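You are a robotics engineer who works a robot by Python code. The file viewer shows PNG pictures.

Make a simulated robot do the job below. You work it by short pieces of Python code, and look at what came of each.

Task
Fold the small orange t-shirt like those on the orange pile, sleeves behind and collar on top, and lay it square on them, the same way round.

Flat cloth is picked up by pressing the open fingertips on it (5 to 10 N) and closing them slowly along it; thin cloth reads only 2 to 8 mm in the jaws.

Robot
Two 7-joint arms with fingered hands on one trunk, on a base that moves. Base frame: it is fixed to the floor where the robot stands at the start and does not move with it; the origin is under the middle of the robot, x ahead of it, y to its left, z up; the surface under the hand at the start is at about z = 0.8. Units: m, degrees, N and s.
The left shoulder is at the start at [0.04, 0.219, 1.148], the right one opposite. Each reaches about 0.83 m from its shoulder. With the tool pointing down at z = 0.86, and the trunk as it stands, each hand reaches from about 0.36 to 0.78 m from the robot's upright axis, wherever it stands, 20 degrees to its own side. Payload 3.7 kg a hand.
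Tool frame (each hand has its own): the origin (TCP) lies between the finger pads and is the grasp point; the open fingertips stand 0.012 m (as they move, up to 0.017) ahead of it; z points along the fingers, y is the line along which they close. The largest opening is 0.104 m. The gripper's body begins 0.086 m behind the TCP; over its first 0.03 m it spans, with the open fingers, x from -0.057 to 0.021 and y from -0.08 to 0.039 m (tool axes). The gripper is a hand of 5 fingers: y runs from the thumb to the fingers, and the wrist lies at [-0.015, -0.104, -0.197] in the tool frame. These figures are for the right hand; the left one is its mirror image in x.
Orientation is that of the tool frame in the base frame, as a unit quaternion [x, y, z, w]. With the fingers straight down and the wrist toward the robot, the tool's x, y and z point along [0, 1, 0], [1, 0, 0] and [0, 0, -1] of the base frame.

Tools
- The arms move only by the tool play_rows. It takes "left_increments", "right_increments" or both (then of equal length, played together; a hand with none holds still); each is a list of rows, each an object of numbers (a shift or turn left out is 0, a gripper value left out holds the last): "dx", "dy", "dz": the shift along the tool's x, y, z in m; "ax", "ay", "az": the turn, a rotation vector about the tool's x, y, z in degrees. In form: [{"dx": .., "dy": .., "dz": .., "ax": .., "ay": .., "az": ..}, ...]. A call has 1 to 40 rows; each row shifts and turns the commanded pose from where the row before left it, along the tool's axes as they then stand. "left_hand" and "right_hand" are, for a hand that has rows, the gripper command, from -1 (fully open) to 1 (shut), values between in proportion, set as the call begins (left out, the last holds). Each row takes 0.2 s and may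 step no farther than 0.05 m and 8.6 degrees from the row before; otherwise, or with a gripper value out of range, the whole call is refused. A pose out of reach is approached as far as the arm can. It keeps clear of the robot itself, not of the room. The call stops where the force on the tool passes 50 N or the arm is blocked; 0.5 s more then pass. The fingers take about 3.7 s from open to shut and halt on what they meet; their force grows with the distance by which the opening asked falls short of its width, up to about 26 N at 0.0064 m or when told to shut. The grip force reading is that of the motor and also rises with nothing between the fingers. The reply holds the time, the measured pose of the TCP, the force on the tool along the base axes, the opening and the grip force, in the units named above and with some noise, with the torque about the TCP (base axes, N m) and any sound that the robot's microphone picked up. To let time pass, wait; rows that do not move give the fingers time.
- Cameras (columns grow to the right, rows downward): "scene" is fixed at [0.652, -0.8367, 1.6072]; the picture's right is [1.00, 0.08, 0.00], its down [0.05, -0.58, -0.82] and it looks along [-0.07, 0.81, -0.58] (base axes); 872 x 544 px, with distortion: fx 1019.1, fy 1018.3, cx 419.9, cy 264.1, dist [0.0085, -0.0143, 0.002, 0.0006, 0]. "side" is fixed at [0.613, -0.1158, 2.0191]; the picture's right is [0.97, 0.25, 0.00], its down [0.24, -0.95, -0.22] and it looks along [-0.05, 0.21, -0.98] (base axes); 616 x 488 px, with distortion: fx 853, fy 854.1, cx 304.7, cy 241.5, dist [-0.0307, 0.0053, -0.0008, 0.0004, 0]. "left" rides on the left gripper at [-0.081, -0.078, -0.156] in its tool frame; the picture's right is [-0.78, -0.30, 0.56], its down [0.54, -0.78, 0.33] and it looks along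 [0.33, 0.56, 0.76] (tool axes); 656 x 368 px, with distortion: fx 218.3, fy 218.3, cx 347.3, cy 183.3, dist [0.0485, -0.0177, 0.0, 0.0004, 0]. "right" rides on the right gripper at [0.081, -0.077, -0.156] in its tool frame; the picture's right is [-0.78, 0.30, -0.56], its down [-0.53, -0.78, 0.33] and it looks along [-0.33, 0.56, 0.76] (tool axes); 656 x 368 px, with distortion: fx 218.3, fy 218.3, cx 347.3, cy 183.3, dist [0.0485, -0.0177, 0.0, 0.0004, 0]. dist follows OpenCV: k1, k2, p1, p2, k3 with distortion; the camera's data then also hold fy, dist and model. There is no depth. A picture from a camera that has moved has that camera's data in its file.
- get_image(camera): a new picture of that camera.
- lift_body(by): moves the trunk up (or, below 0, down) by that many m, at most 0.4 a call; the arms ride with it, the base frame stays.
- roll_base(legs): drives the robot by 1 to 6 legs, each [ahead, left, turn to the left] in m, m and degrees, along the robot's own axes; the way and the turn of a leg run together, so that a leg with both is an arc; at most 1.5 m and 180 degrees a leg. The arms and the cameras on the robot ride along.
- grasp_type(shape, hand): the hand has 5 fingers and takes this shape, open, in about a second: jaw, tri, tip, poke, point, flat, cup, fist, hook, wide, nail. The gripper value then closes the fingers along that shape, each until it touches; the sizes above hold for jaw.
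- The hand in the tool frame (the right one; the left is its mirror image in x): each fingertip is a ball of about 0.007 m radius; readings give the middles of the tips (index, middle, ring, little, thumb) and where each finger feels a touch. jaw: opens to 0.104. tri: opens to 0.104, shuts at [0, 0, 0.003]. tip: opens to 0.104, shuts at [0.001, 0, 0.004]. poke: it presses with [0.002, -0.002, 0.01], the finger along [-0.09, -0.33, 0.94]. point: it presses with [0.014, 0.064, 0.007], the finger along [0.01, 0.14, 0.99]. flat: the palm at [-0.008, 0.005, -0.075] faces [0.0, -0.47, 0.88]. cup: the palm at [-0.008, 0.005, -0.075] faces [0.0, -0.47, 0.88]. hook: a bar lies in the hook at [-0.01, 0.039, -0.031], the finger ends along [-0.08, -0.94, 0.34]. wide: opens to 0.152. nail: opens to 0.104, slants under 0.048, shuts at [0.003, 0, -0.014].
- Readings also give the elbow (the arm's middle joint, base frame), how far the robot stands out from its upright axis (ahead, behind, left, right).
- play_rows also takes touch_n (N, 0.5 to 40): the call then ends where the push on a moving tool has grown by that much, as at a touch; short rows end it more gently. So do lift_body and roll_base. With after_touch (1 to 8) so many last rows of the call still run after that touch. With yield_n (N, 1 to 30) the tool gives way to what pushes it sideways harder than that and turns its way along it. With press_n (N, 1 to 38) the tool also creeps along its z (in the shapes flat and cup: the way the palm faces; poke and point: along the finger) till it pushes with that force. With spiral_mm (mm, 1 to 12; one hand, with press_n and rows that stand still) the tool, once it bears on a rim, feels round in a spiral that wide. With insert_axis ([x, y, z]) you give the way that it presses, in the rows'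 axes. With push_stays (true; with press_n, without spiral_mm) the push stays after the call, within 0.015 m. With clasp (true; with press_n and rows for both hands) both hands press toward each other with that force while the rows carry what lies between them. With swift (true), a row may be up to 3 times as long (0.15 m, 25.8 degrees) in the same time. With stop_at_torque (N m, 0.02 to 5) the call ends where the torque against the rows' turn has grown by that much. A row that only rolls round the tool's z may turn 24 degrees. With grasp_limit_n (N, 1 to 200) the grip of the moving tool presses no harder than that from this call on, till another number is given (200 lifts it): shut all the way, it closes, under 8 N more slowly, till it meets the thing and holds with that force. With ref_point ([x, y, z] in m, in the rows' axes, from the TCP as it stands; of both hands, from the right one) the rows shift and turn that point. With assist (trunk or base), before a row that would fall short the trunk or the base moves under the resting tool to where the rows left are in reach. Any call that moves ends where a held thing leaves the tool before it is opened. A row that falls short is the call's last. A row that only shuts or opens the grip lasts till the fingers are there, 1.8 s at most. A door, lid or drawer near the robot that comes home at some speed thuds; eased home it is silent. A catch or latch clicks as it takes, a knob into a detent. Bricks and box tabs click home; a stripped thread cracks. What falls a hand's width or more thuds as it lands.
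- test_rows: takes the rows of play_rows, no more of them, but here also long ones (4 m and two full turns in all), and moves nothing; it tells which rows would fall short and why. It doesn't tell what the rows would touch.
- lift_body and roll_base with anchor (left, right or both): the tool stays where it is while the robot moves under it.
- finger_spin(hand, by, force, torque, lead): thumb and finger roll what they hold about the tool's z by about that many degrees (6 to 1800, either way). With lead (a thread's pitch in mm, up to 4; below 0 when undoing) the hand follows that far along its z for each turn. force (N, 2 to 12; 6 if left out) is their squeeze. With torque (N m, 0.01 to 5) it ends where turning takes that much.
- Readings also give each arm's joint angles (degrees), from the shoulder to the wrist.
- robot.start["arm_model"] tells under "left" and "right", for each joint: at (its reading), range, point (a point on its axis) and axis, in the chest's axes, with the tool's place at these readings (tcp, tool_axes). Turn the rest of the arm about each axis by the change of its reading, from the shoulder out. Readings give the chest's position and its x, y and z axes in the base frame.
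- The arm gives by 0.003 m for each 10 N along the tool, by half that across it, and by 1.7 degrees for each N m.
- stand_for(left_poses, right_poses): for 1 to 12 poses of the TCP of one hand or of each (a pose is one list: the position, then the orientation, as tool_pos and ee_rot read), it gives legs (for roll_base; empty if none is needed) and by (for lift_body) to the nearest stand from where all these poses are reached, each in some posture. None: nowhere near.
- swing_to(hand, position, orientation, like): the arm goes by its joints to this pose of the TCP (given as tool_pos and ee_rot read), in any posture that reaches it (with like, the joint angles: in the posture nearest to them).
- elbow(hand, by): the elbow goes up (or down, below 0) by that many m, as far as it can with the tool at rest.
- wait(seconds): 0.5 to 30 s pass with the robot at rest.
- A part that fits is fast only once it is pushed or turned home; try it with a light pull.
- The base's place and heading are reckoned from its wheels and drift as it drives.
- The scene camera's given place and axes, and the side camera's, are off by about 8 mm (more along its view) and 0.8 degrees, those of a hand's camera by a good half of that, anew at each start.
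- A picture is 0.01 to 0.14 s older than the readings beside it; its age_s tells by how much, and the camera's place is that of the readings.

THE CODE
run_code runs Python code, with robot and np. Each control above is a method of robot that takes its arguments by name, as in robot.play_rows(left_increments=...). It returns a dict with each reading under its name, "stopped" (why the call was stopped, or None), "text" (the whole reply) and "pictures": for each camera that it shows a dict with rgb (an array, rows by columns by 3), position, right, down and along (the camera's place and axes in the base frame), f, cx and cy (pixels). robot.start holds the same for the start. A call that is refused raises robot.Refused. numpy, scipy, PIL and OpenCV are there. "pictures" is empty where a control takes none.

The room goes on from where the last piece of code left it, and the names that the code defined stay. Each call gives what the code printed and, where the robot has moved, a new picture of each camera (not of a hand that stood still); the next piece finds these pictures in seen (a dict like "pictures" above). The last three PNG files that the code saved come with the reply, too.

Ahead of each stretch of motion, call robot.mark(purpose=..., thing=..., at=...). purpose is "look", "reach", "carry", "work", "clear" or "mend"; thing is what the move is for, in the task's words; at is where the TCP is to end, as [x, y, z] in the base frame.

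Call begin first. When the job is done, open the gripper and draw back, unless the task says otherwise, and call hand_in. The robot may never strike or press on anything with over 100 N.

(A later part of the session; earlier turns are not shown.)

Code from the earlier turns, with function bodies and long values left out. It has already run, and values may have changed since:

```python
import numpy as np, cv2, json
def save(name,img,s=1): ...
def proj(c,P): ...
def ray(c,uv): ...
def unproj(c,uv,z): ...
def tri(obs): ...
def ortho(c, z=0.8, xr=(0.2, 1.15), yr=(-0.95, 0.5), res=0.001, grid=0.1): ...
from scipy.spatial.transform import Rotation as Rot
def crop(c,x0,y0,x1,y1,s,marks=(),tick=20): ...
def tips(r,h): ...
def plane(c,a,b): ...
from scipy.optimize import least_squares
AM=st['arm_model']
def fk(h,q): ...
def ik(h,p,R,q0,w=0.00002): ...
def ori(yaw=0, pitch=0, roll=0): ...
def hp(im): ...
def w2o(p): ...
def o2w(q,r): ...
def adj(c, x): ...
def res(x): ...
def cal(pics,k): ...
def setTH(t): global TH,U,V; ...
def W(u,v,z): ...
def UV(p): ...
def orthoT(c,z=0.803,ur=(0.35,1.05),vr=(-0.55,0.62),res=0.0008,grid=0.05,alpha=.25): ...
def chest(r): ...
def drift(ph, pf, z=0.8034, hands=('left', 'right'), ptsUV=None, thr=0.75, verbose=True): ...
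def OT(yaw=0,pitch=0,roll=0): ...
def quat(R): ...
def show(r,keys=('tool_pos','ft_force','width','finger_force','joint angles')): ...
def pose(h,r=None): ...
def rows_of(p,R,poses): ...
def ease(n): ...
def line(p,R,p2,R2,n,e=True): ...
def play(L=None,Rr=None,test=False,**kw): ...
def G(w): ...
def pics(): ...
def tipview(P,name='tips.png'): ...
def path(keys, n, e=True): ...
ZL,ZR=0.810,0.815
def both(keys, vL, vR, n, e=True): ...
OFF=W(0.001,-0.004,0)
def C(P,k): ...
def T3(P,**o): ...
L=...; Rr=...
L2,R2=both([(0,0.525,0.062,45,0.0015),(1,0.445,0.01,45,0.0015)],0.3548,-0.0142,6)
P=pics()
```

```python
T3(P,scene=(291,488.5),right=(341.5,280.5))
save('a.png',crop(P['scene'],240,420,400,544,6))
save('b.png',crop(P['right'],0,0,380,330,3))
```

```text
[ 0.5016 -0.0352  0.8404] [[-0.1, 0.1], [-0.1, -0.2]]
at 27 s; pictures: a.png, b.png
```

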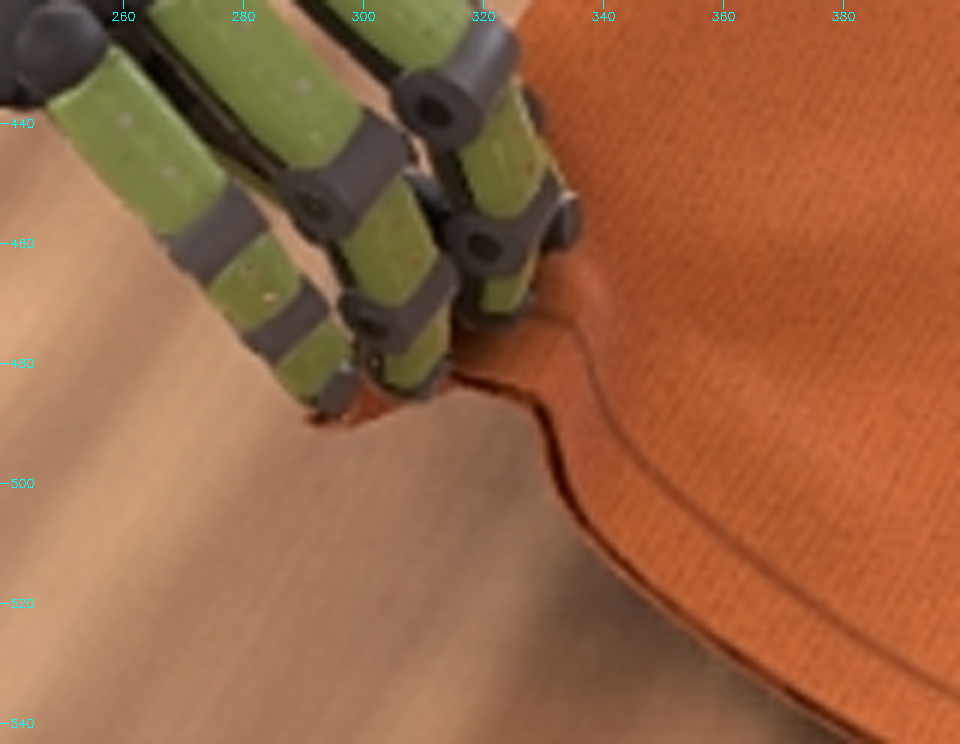

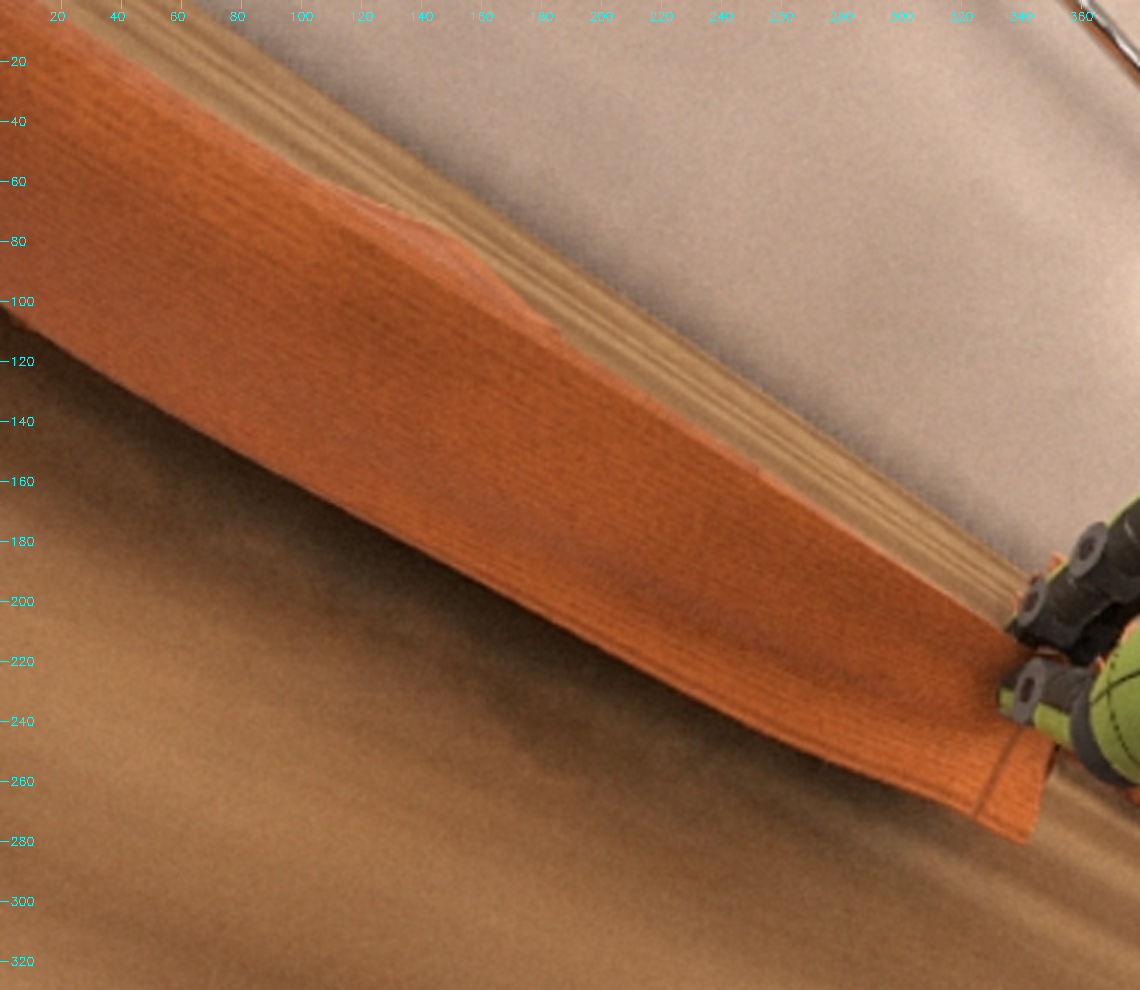

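```python
KR=[(0,0.5245,-0.0155,ZR+0.062,0,44.8,0),(0.45,0.517,-0.0155,ZR+0.04,0,62,0),(0.7,0.497,-0.0155,ZR+0.027,0,64,0),(1,0.468,-0.0155,ZR+0.019,0,62,0)]
KL=[(0,0.524,0.3565,ZL+0.062,0,44.8,0),(0.45,0.515,0.3565,ZL+0.044,0,48,0),(0.7,0.497,0.3565,ZL+0.031,0,49,0),(1,0.468,0.3565,ZL+0.019,0,49,0)]
L=path(KL,12);Rr=path(KR,12)
t=play(L,Rr,test=True)
if 'every row is in reach' in t['text']:
    r=play(L,Rr,touch_n=7)
    P=pics();tipview(P);save('a.png',crop(P['scene'],180,400,400,544,5))
```

```text
every row is in reach
left fingertips at the last pose, as now bent (base frame): [[0.552, 0.21, 0.829], [0.556, 0.229, 0.829], [0.555, 0.245, 0.828], [0.55, 0.26, 0.838], [0.543, 0.219, 0.819]]
right fingertips at the last pose, as now bent (base frame): [[0.456, -0.136, 0.836], [0.45, -0.151, 0.836], [0.44, -0.166, 0.833], [0.427, -0.178, 0.842], [0.447, -0.14, 0.827]]
t 32.0 stopped None
left uvz [0.4691 0.3557 0.8287] ypr [ 0.4 49.2 -0.3] F [-0.2 -0.8 -0.2] w 0.0 gf 26.3 q [10, 46, -56, 120, -55, -59, 94]
right uvz [ 0.4684 -0.0155  0.8343] ypr [ 0.1 62.5  0.1] F [-0.   0.5  0.1] w 0.0 gf 26.3 q [2, 44, -51, 112, -81, -56, 111]
at 32 s; pictures: scene, right, left, side, tips.png, a.png
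```

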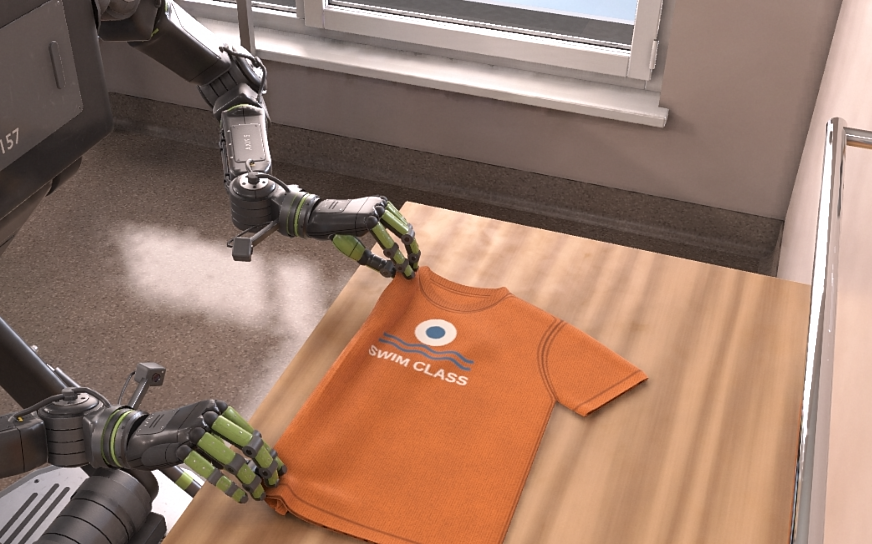

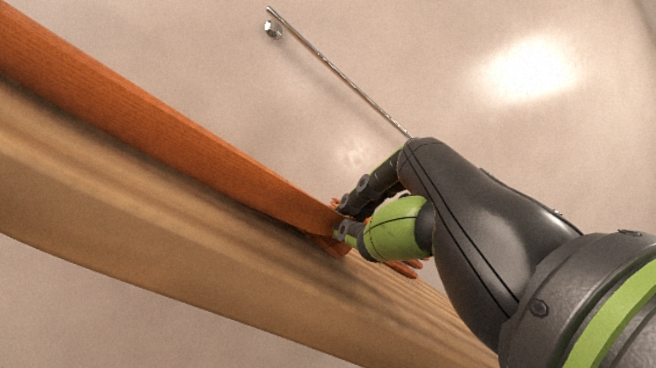

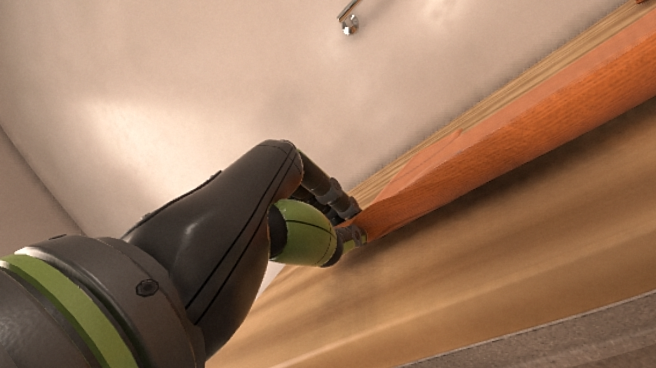

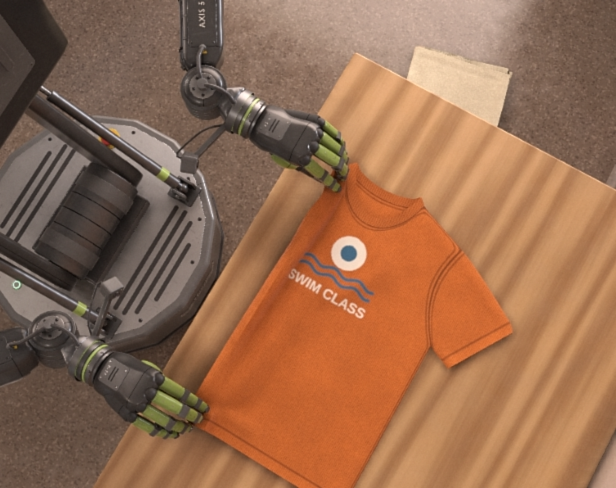

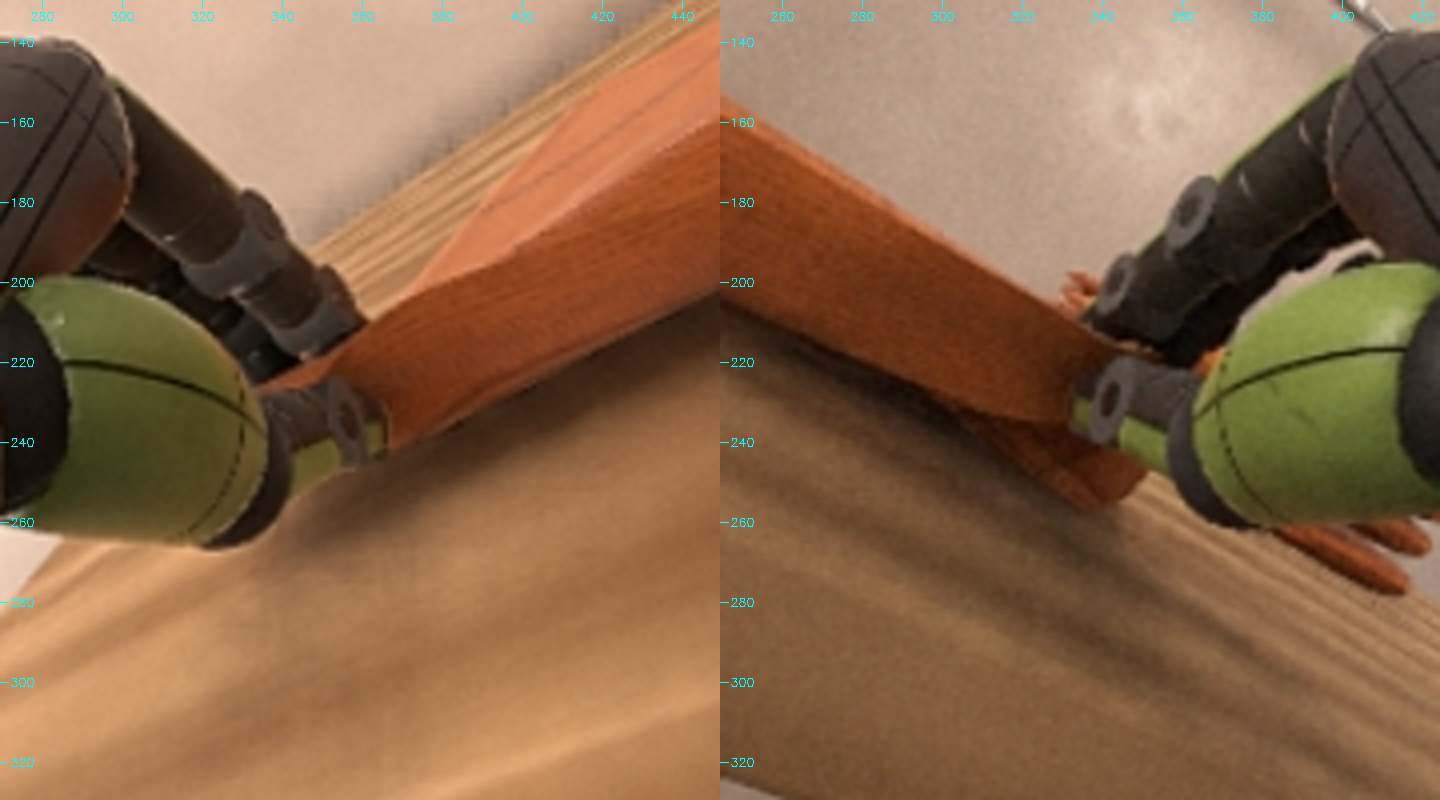

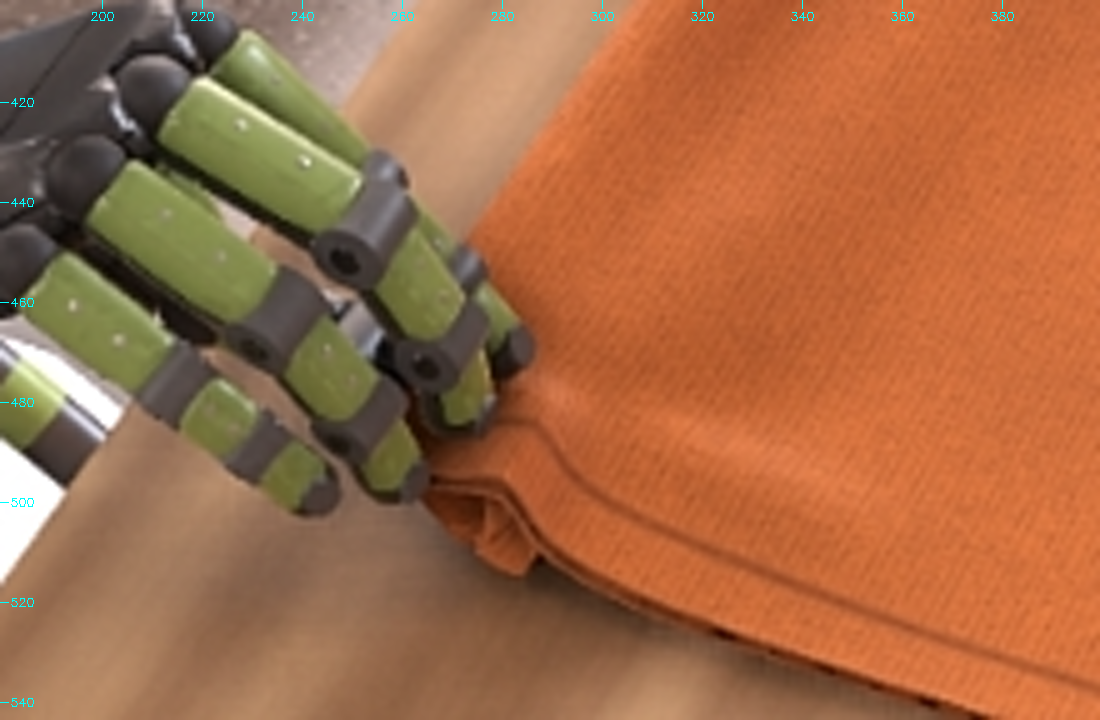

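```python
L=path([(0,0.469,0.356,ZL+0.019,0,49,0),(1,0.447,0.3555,ZL+0.007,0,45,0)],5)
Rr=path([(0,0.4684,-0.0155,ZR+0.019,0,62.5,0),(1,0.447,-0.015,ZR+0.007,0,48,0)],5)
r=play(L,Rr)
robot.mark(purpose="clear",thing="small orange t-shirt",at=W(0.41,0.355,ZL+0.03).tolist())
hs=[(0.447,0.008),(0.447,0.010),(0.447,0.011),(0.447,0.012),(0.446,0.012),(0.440,0.013),(0.430,0.015),(0.420,0.020),(0.413,0.03)]
L=[(W(u,0.3555,ZL+h),OT(0,45,0)) for u,h in hs];Rr=[(W(u,-0.015,ZR+h),OT(0,48,0)) for u,h in hs]
r=play(L,Rr,left_hand=G(0.024),right_hand=G(0.024))
P=pics();tipview(P);save('o1.png',orthoT(C(P,'side'),0.806,(0.36,0.9),(-0.12,0.5),0.0005))
```

```text
t 33.4 stopped None
left uvz [0.4467 0.3553 0.8172] ypr [ 0.  45.2 -0.1] F [ 0.2 -0.3  0.4] w 0.0 gf 25.9 q [8, 47, -56, 122, -52, -60, 91]
right uvz [ 0.4471 -0.0148  0.822 ] ypr [-0.1 47.8 -0.1] F [0.2 0.3 0.5] w 0.0 gf 25.9 q [1, 47, -49, 122, -57, -56, 93]
t 35.8 stopped None
left uvz [0.4133 0.3561 0.8399] ypr [ 0.2 45.1 -0.1] F [-0.4  0.1 -0.2] w 0.0238 gf 0.1 q [5, 51, -57, 131, -53, -65, 89]
right uvz [ 0.4127 -0.0156  0.8449] ypr [-0.1 47.9 -0.1] F [ 0.1 -0.2  0.2] w 0.0241 gf 0.0 q [-3, 51, -50, 131, -58, -61, 91]
at 36 s; pictures: scene, right, left, side, tips.png, o1.png
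```

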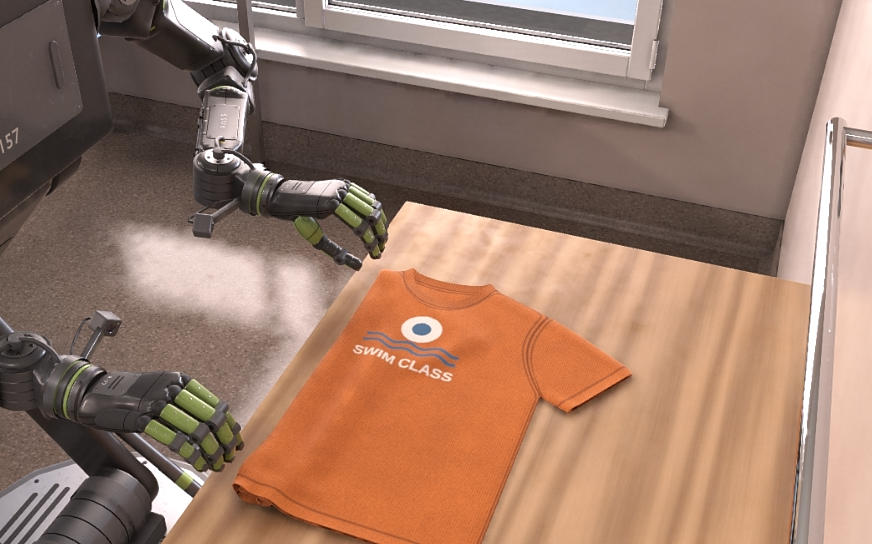

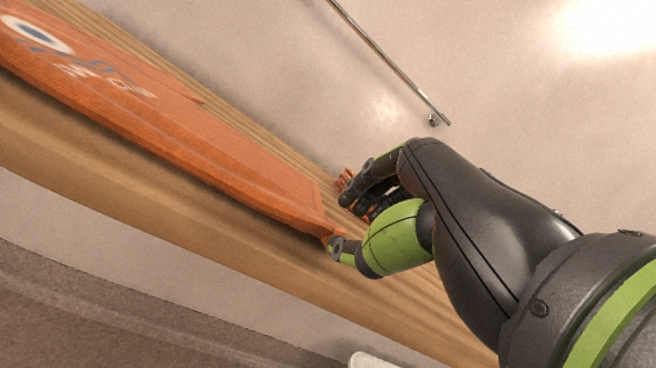

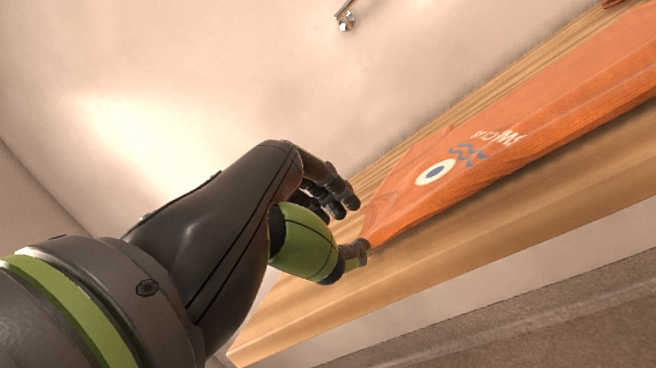

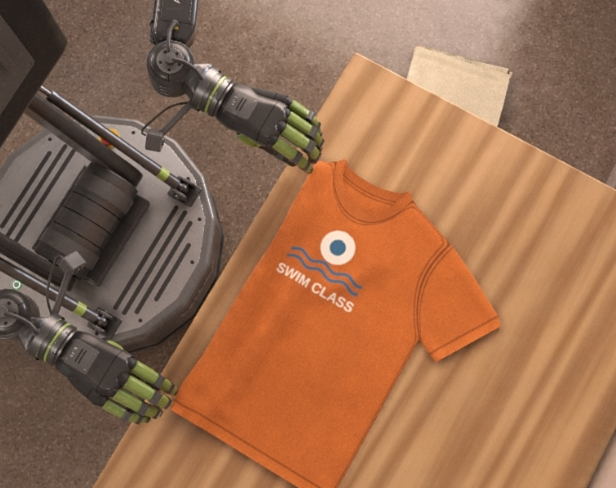

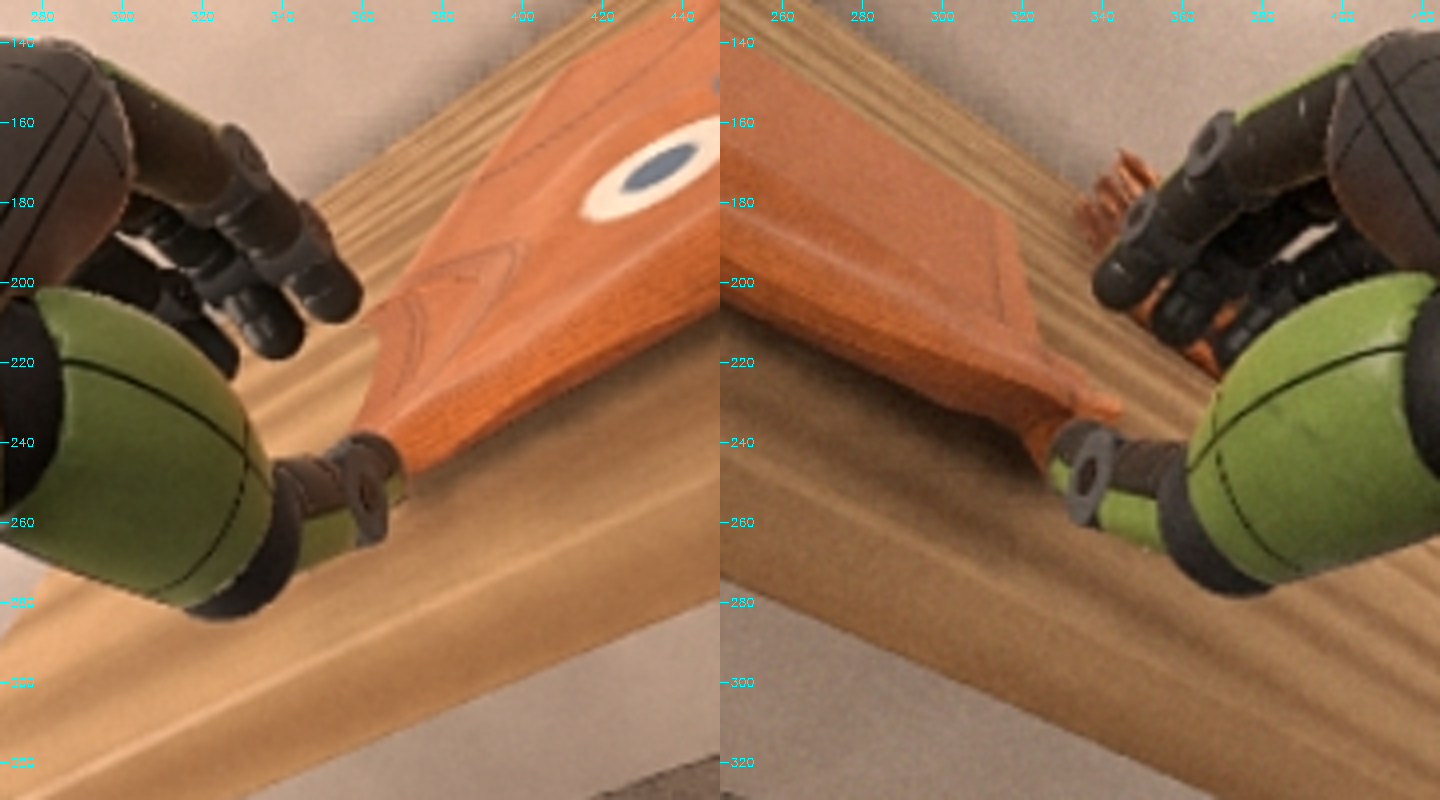

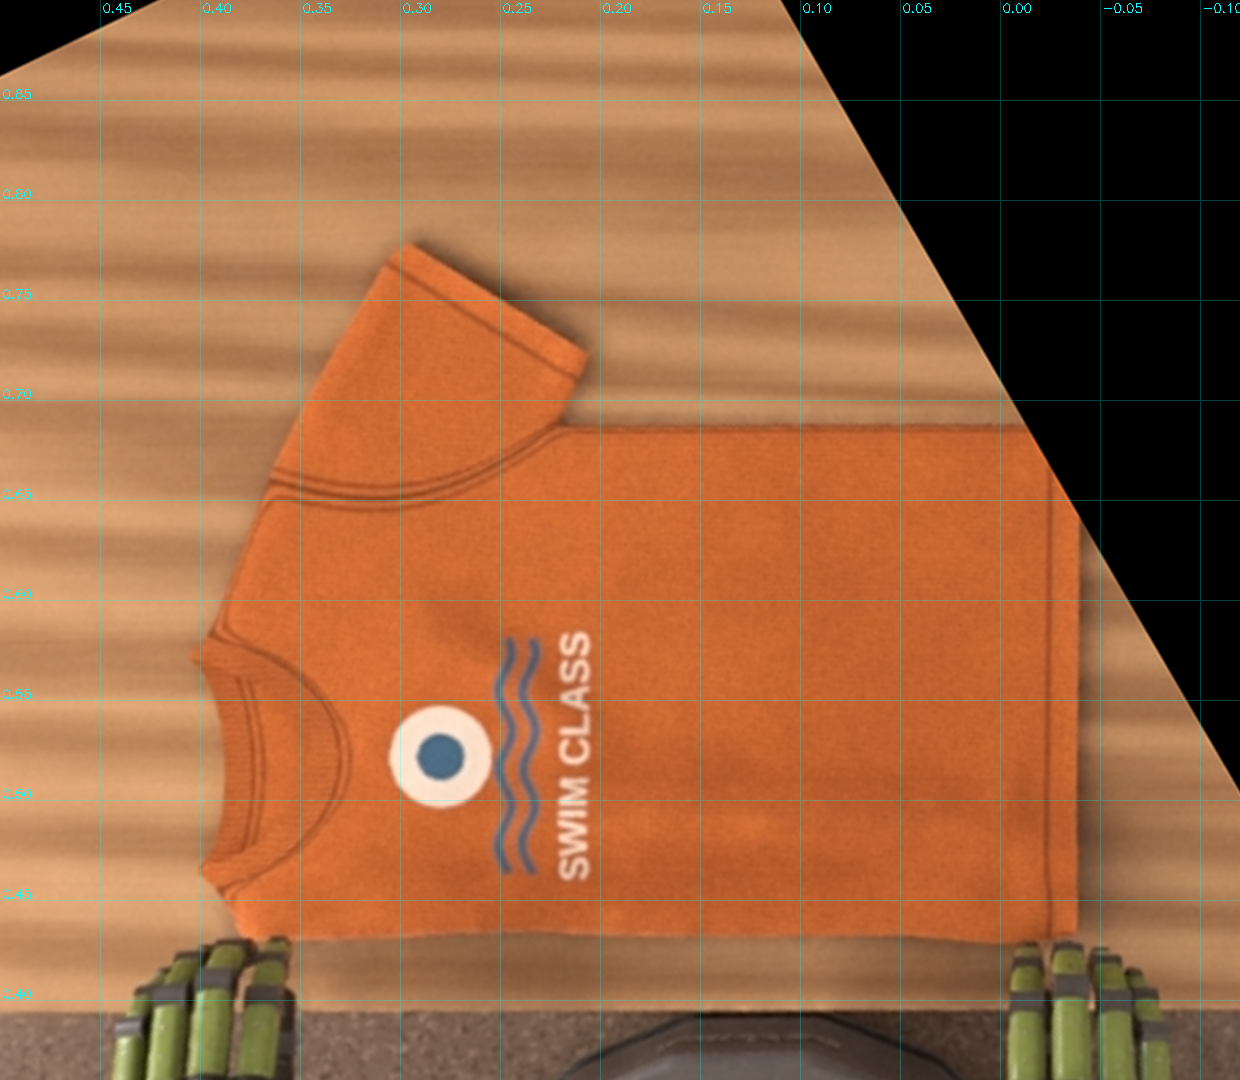

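```python
save('a.png',crop(P['scene'],210,430,370,544,6))
def ikbest(h,p,R,q0):
    # prefer small wrist bend
    rg=np.array(AM[h]['range'])
    def f(q):
        a,B,_=fk(h,q);return np.r_[a-p,0.2*Rot.from_matrix(B@R.T).as_rotvec(),0.00001*(q-q0),0.0002*max(0,-q[5]-100)]
    s=least_squares(f,np.clip(q0,rg[:,0]+4,rg[:,1]-4),bounds=(rg[:,0]+3,rg[:,1]-3),max_nfev=80);return s.x,np.linalg.norm(s.fun[:6])
qn=np.array([55,37,-55,90,35,-75,45.])
for lift in (0,0.08):
  for d in (0.06,0.12,0.17):
    print('lift',lift,'fwd',d)
    for u,z,p in [(0.475,0.975,-10),(0.53,0.92,-35),(0.58,0.86,-50),(0.61,0.835,-55),(0.64,0.825,-40)]:
        q,e=ikbest('right',np.array([u-d,-0.195,z-1.147-lift]),ori(0,p,0),qn);print('  ',u,z,p,q.round(),round(e,4))
```

```text
lift 0 fwd 0.06
   0.475 0.975 -10 [  69.   52.  -56.  126.   64. -100.   63.] 0.0
   0.53 0.92 -35 [  75.   40.  -68.   90.   76. -100.   47.] 0.0
   0.58 0.86 -50 [  76.   22.  -75.   49.   79. -100.   26.] 0.0
   0.61 0.835 -55 [ 78.   2. -62.   8.  63. -98.   5.] 0.0092
   0.64 0.825 -40 [ 70.  11. -50.  31.  51. -93.  13.] 0.0
lift 0 fwd 0.12
   0.475 0.975 -10 [  72.   58.  -59.  139.   68. -100.   72.] 0.0
   0.53 0.92 -35 [  73.   47.  -69.  106.   79. -100.   56.] 0.0
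   0.58 0.86 -50 [  73.   33.  -76.   73.   83. -100.   39.] 0.0
   0.61 0.835 -55 [  74.   24.  -79.   52.   84. -100.   28.] 0.0
   0.64 0.825 -40 [  61.   24.  -54.   64.   58. -100.   29.] 0.0
lift 0 fwd 0.17
   0.475 0.975 -10 [  78.   60.  -64.  141.   77. -100.   76.] 0.0261
   0.53 0.92 -35 [  71.   52.  -69.  118.   81. -100.   63.] 0.0
   0.58 0.86 -50 [  70.   40.  -75.   89.   84. -100.   47.] 0.0
   0.61 0.835 -55 [  70.   33.  -78.   72.   85. -100.   39.] 0.0
   0.64 0.825 -40 [  59.   33.  -58.   81.   64. -100.   39.] 0.0
lift 0.08 fwd 0.06
   0.475 0.975 -10 [ 51.  51. -52. 126.  49. -95.  60.] 0.0
   0.53 0.92 -35 [  57.   35.  -56.   88.   61. -100.   41.] 0.0
   0.58 0.86 -50 [ 63.  14. -52.  39.  54. -99.  17.] 0.0
   0.61 0.835 -55 [ 71.   2. -58.   7.  58. -88.   4.] 0.022
   0.64 0.825 -40 [ 70.   2. -49.   8.  48. -77.   4.] 0.0042
lift 0.08 fwd 0.12
   0.475 0.975 -10 [ 47.  56. -53. 139.  49. -97.  68.] 0.0
   0.53 0.92 -35 [  54.   43.  -57.  103.   64. -100.   51.] 0.0
   0.58 0.86 -50 [  58.   28.  -62.   67.   67. -100.   33.] 0.0
   0.61 0.835 -55 [  60.   15.  -55.   40.   58. -100.   18.] 0.0
   0.64 0.825 -40 [ 56.  21. -54.  55.  53. -90.  24.] 0.0
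lift 0.08 fwd 0.17
   0.475 0.975 -10 [  48.   57.  -53.  141.   55. -100.   70.] 0.0274
   0.53 0.92 -35 [  50.   48.  -58.  115.   65. -100.   57.] 0.0
   0.58 0.86 -50 [  54.   35.  -63.   83.   69. -100.   41.] 0.0
   0.61 0.835 -55 [  56.   27.  -63.   63.   68. -100.   31.] 0.0
   0.64 0.825 -40 [ 50.  29. -56.  73.  56. -93.  34.] 0.0
at 36 s; pictures: a.png
```

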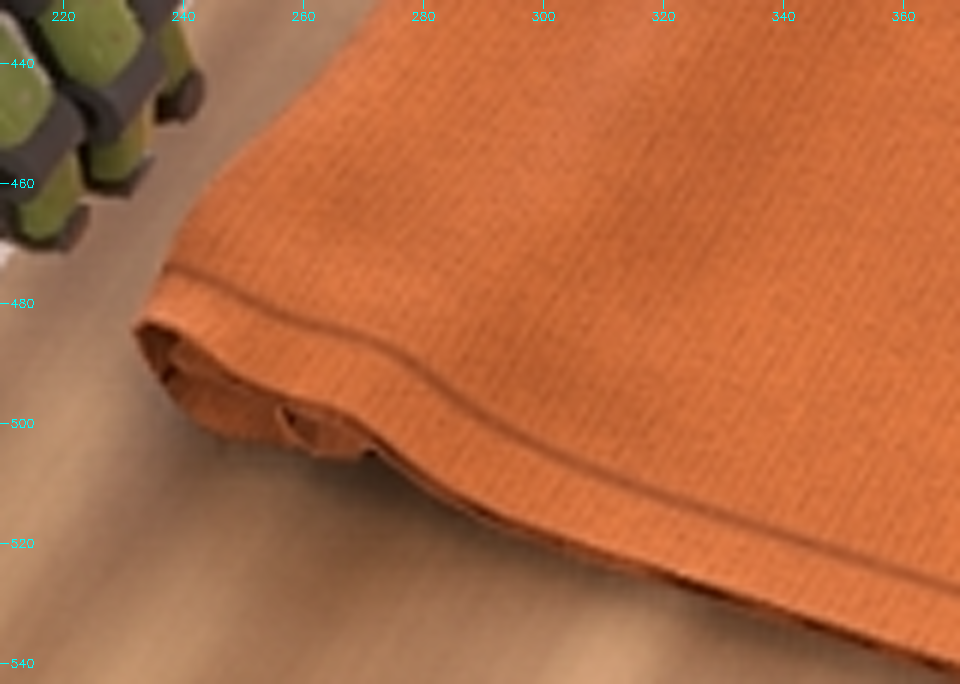

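```python
robot.mark(purpose="reach",thing="small orange t-shirt",at=W(0.616,0.354,ZL+0.03).tolist())
L=path([(0,0.413,0.356,ZL+0.03,0,45,0),(0.45,0.44,0.355,ZL+0.055,0,24,0),(1,0.516,0.354,ZL+0.045,0,0,0)],9)
Rr=path([(0,0.413,-0.0156,ZR+0.03,0,48,0),(0.45,0.44,-0.015,ZR+0.055,0,25,0),(1,0.516,-0.014,ZR+0.045,0,0,0)],9)
r=play(L,Rr,left_hand=G(0.044),right_hand=G(0.042))
r=robot.roll_base(legs=[[0.10,0,0]]);show(r);print(r['robot x, y, heading'])
P=pics()
save('o1.png',np.hstack([orthoT(C(P,k),0.806,(0.36,0.85),(-0.12,0.5),0.001) for k in('left','right')]));save('o2.png',np.hstack([orthoT(C(P,k),0.806,(0.36,0.85),(-0.12,0.5),0.001) for k in('side','scene')]))
```

```text
t 38.1 stopped None
left uvz [0.5169 0.3532 0.8551] ypr [-0.1 -0.4  0. ] F [-0.5 -0.1  0.3] w 0.043 gf 0.0 q [44, 38, -48, 110, 30, -85, 49]
right uvz [ 0.5169 -0.0134  0.8601] ypr [-0.   0.1 -0.1] F [-0.2  0.   0.3] w 0.0415 gf 0.0 q [42, 40, -44, 111, 31, -85, 47]
t 39.9 stopped None
left uvz [0.6182 0.3546 0.8546] ypr [ 0.1 -0.3  0.1] F [-0.5 -0.1  0.3] w 0.043 gf 0.1 q [44, 38, -48, 110, 30, -85, 49]
right uvz [ 0.6192 -0.0118  0.86  ] ypr [ 0.1  0.2 -0.1] F [-0.1  0.2  0.2] w 0.0415 gf 0.1 q [42, 40, -44, 111, 31, -85, 47]
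[0.1495, 0.1458, -15.2]
at 40 s; pictures: scene, right, left, side, o1.png, o2.png
```

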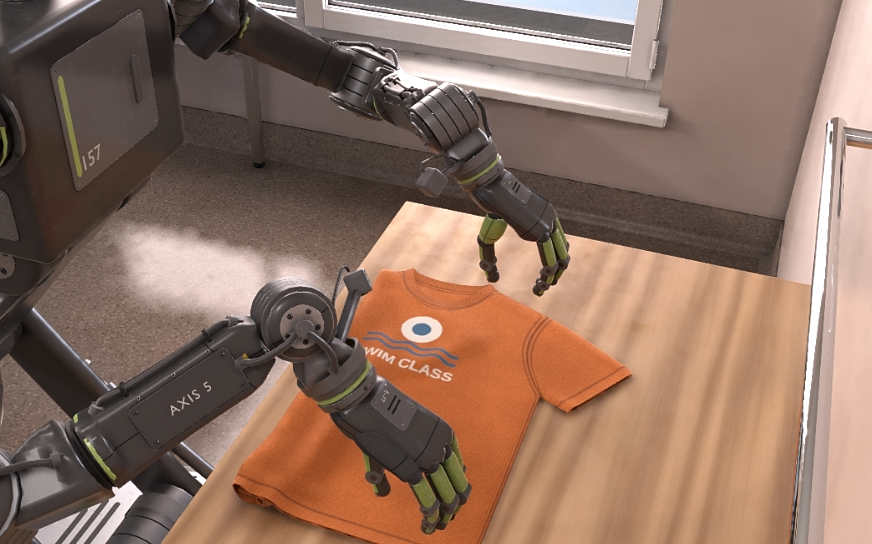

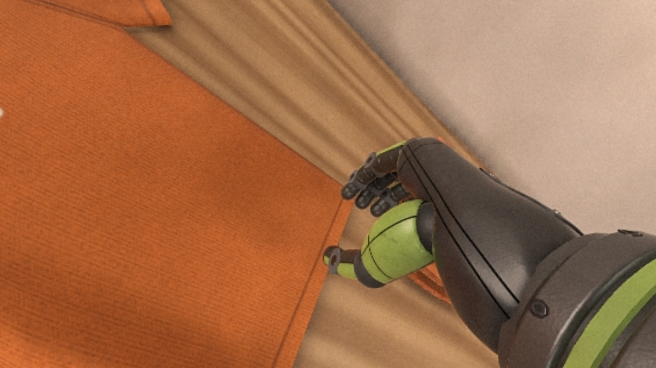

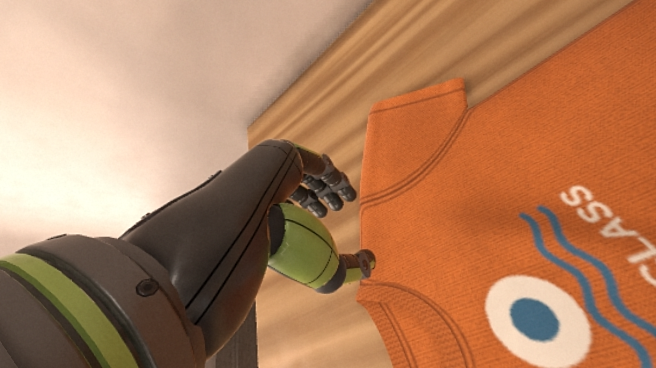

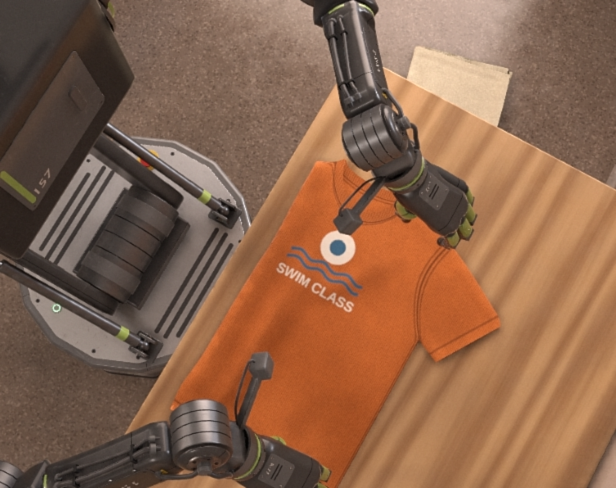

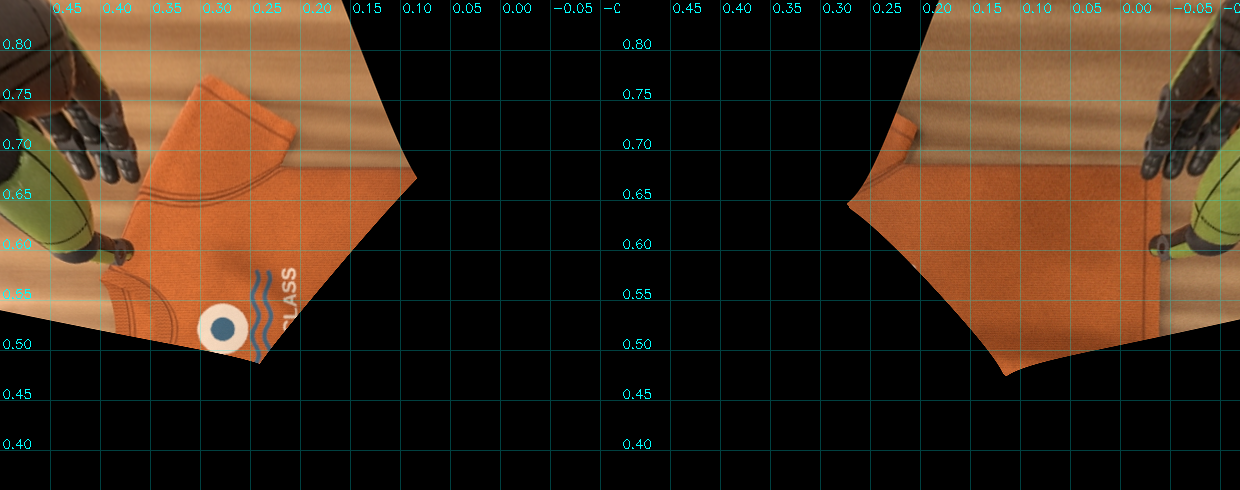

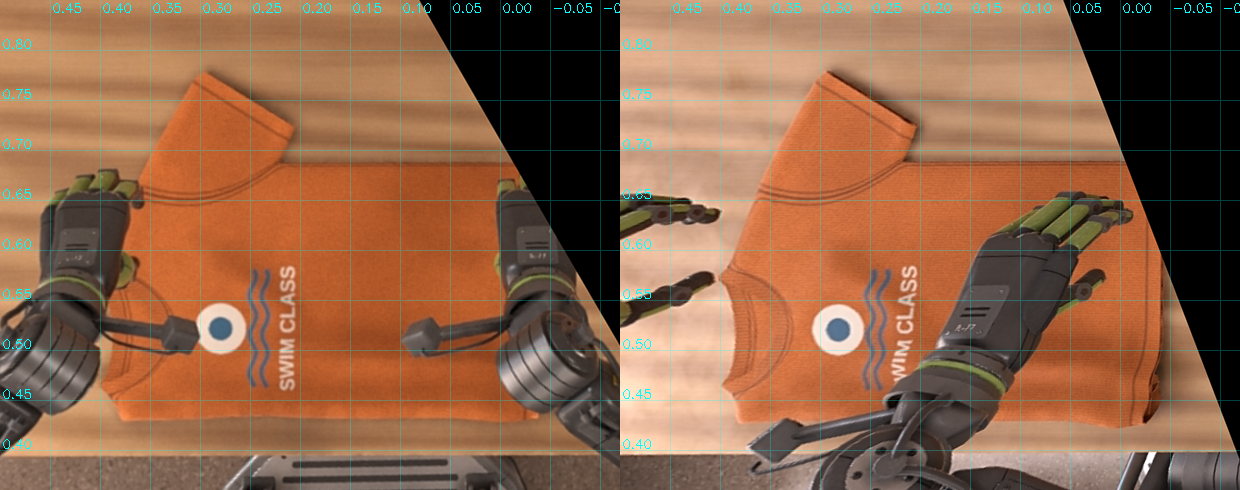

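```python
tl=W(0.617,0.349,ZL+0.008);tr=W(0.617,-0.014,ZR+0.008)
robot.mark(purpose="reach",thing="small orange t-shirt",at=W(0.617,0.349,ZL).tolist())
r=play(line(*pose('left'),tl,OT(),4),line(*pose('right'),tr,OT(),4))
rows=[{}]*5
r=robot.play_rows(left_increments=rows,right_increments=rows,press_n=7);show(r)
if min(r['left_ft_force'][2],r['right_ft_force'][2])>4.5:
    robot.mark(purpose="work",thing="small orange t-shirt",at=W(0.617,0.349,ZL).tolist())
    rows=[{}]*9
    r=robot.play_rows(left_increments=rows,right_increments=rows,press_n=7,left_hand=1,right_hand=1);show(r)
P=pics();tipview(P)
```

```text
t 41.7 stopped None
left uvz [0.6167 0.3493 0.8178] ypr [-0.  -0.   0.2] F [0.2 0.3 0. ] w 0.043 gf 0.1 q [40, 37, -50, 108, 26, -80, 50]
right uvz [ 0.6169 -0.0144  0.823 ] ypr [ 0.1  0.2 -0.1] F [-0.1 -0.   0.3] w 0.0415 gf 0.0 q [37, 40, -45, 109, 27, -80, 48]
t 43.2 stopped None
left uvz [0.6171 0.3489 0.8106] ypr [-0.   0.1  0.1] F [-0.7  0.4  7.6] w 0.0448 gf 0.0 q [39, 37, -50, 106, 25, -79, 50]
right uvz [ 0.6173 -0.0139  0.8153] ypr [-0.   0.4 -0. ] F [ 0.2 -0.7  7.3] w 0.0415 gf 0.0 q [37, 40, -45, 108, 26, -78, 48]
t 47.2 stopped None
left uvz [0.6176 0.349  0.8112] ypr [-0.   0.1  0.2] F [-1.2  0.9  7.1] w 0.0 gf 26.0 q [39, 37, -50, 106, 25, -79, 50]
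right uvz [ 0.6167 -0.0125  0.8154] ypr [0.1 0.4 0.1] F [-0.9  1.4  6.8] w 0.0 gf 25.9 q [37, 40, -45, 108, 26, -78, 48]
at 47 s; pictures: scene, right, left, side, tips.png
```

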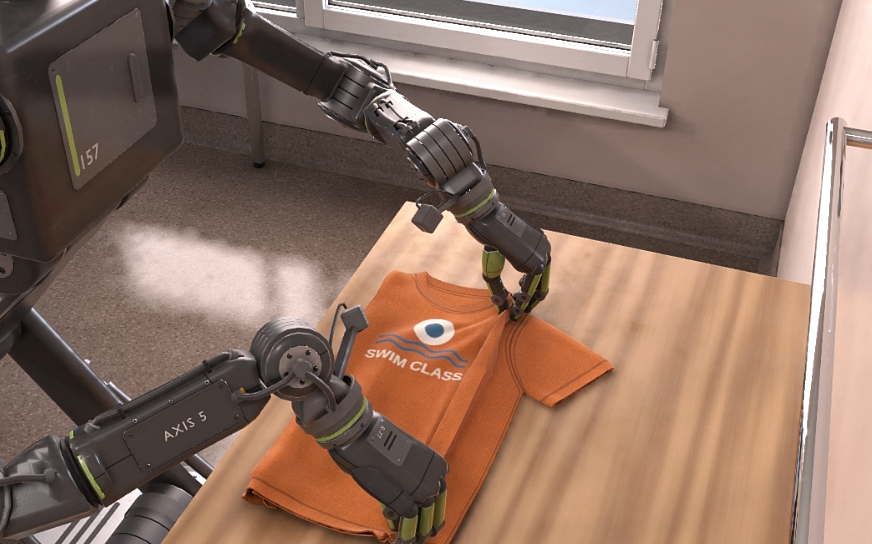

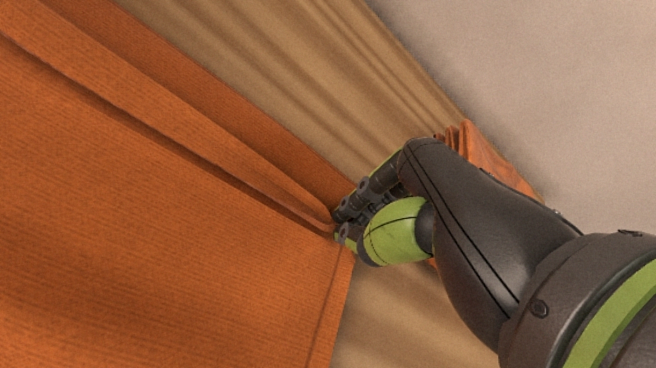

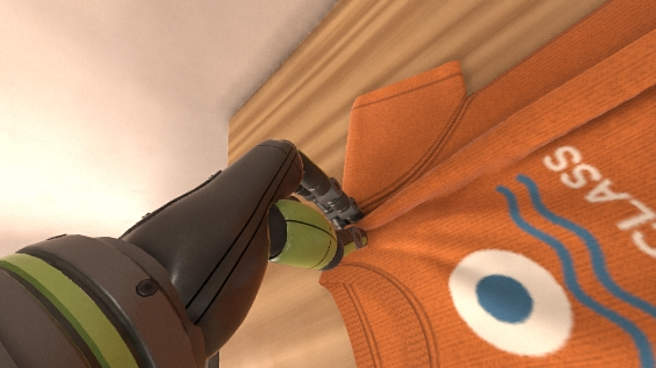

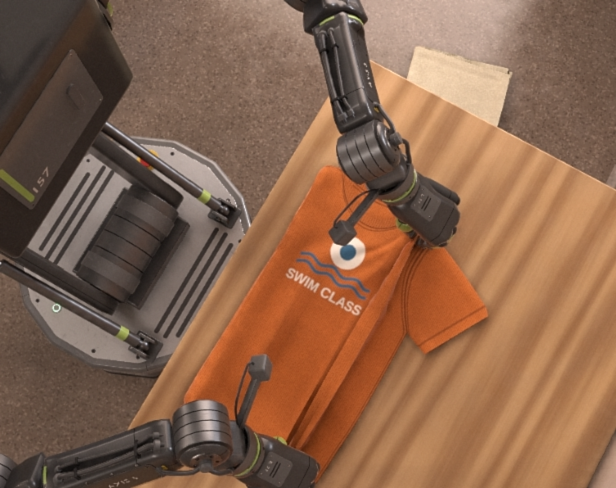

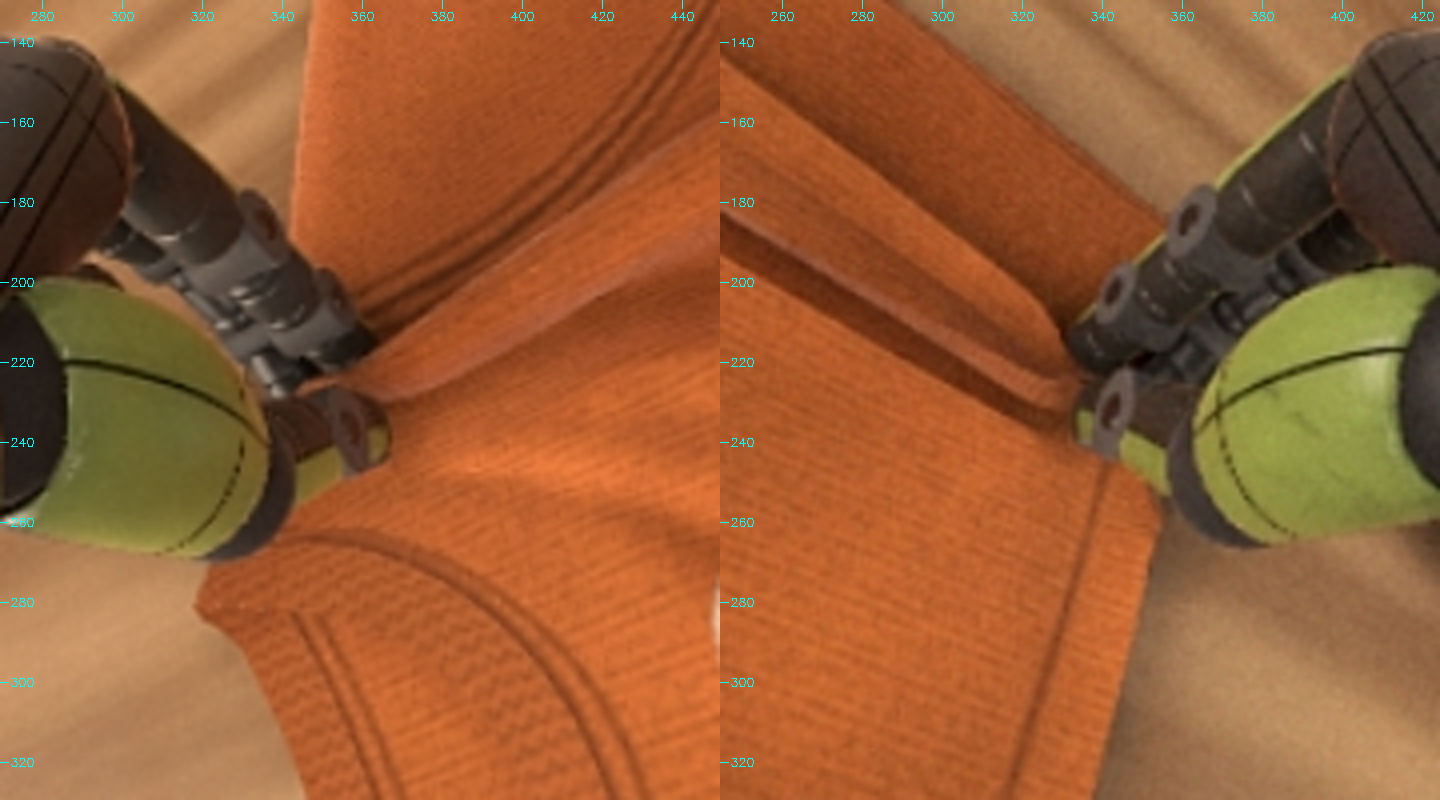

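```python
save('o1.png',orthoT(C(P,'side'),0.808,(0.38,0.8),(-0.1,0.45),0.0005))
def K2(keys,v,Z): return [(s,u,v,Z+h,0,p,0) for s,u,h,p in keys]
up=[(0,0.617,0.001,0),(0.2,0.605,0.04,0),(0.6,0.55,0.115,0),(1,0.495,0.155,-3)]
dnR=[(0,0.495,0.155,-3),(0.35,0.525,0.118,-26),(0.7,0.565,0.072,-46),(1,0.59,0.042,-56)]
dnL=[(0,0.495,0.155,-3),(0.35,0.525,0.118,-22),(0.7,0.565,0.072,-38),(1,0.59,0.042,-44)]
La=path(K2(up,0.350,ZL),12);Ra=path(K2(up,-0.014,ZR),12)
Lb=path(K2(dnL,0.350,ZL),14);Rb=path(K2(dnR,-0.014,ZR),14)
Lc=path(K2([(0,0.59,0.042,-44),(1,0.635,0.008,-42)],0.35,ZL),6);Rc=path(K2([(0,0.59,0.042,-56),(1,0.635,0.01,-45)],-0.014,ZR),6)
t=play(La+Lb+Lc,Ra+Rb+Rc,test=True)
```

```text
every row is in reach
left fingertips at the last pose, as now bent (base frame): [[0.703, 0.163, 0.809], [0.706, 0.176, 0.81], [0.711, 0.195, 0.814], [0.725, 0.206, 0.822], [0.694, 0.17, 0.819]]
right fingertips at the last pose, as now bent (base frame): [[0.608, -0.179, 0.816], [0.603, -0.197, 0.816], [0.599, -0.211, 0.821], [0.605, -0.229, 0.828], [0.599, -0.183, 0.825]]
at 47 s; pictures: scene, side, o1.png
```

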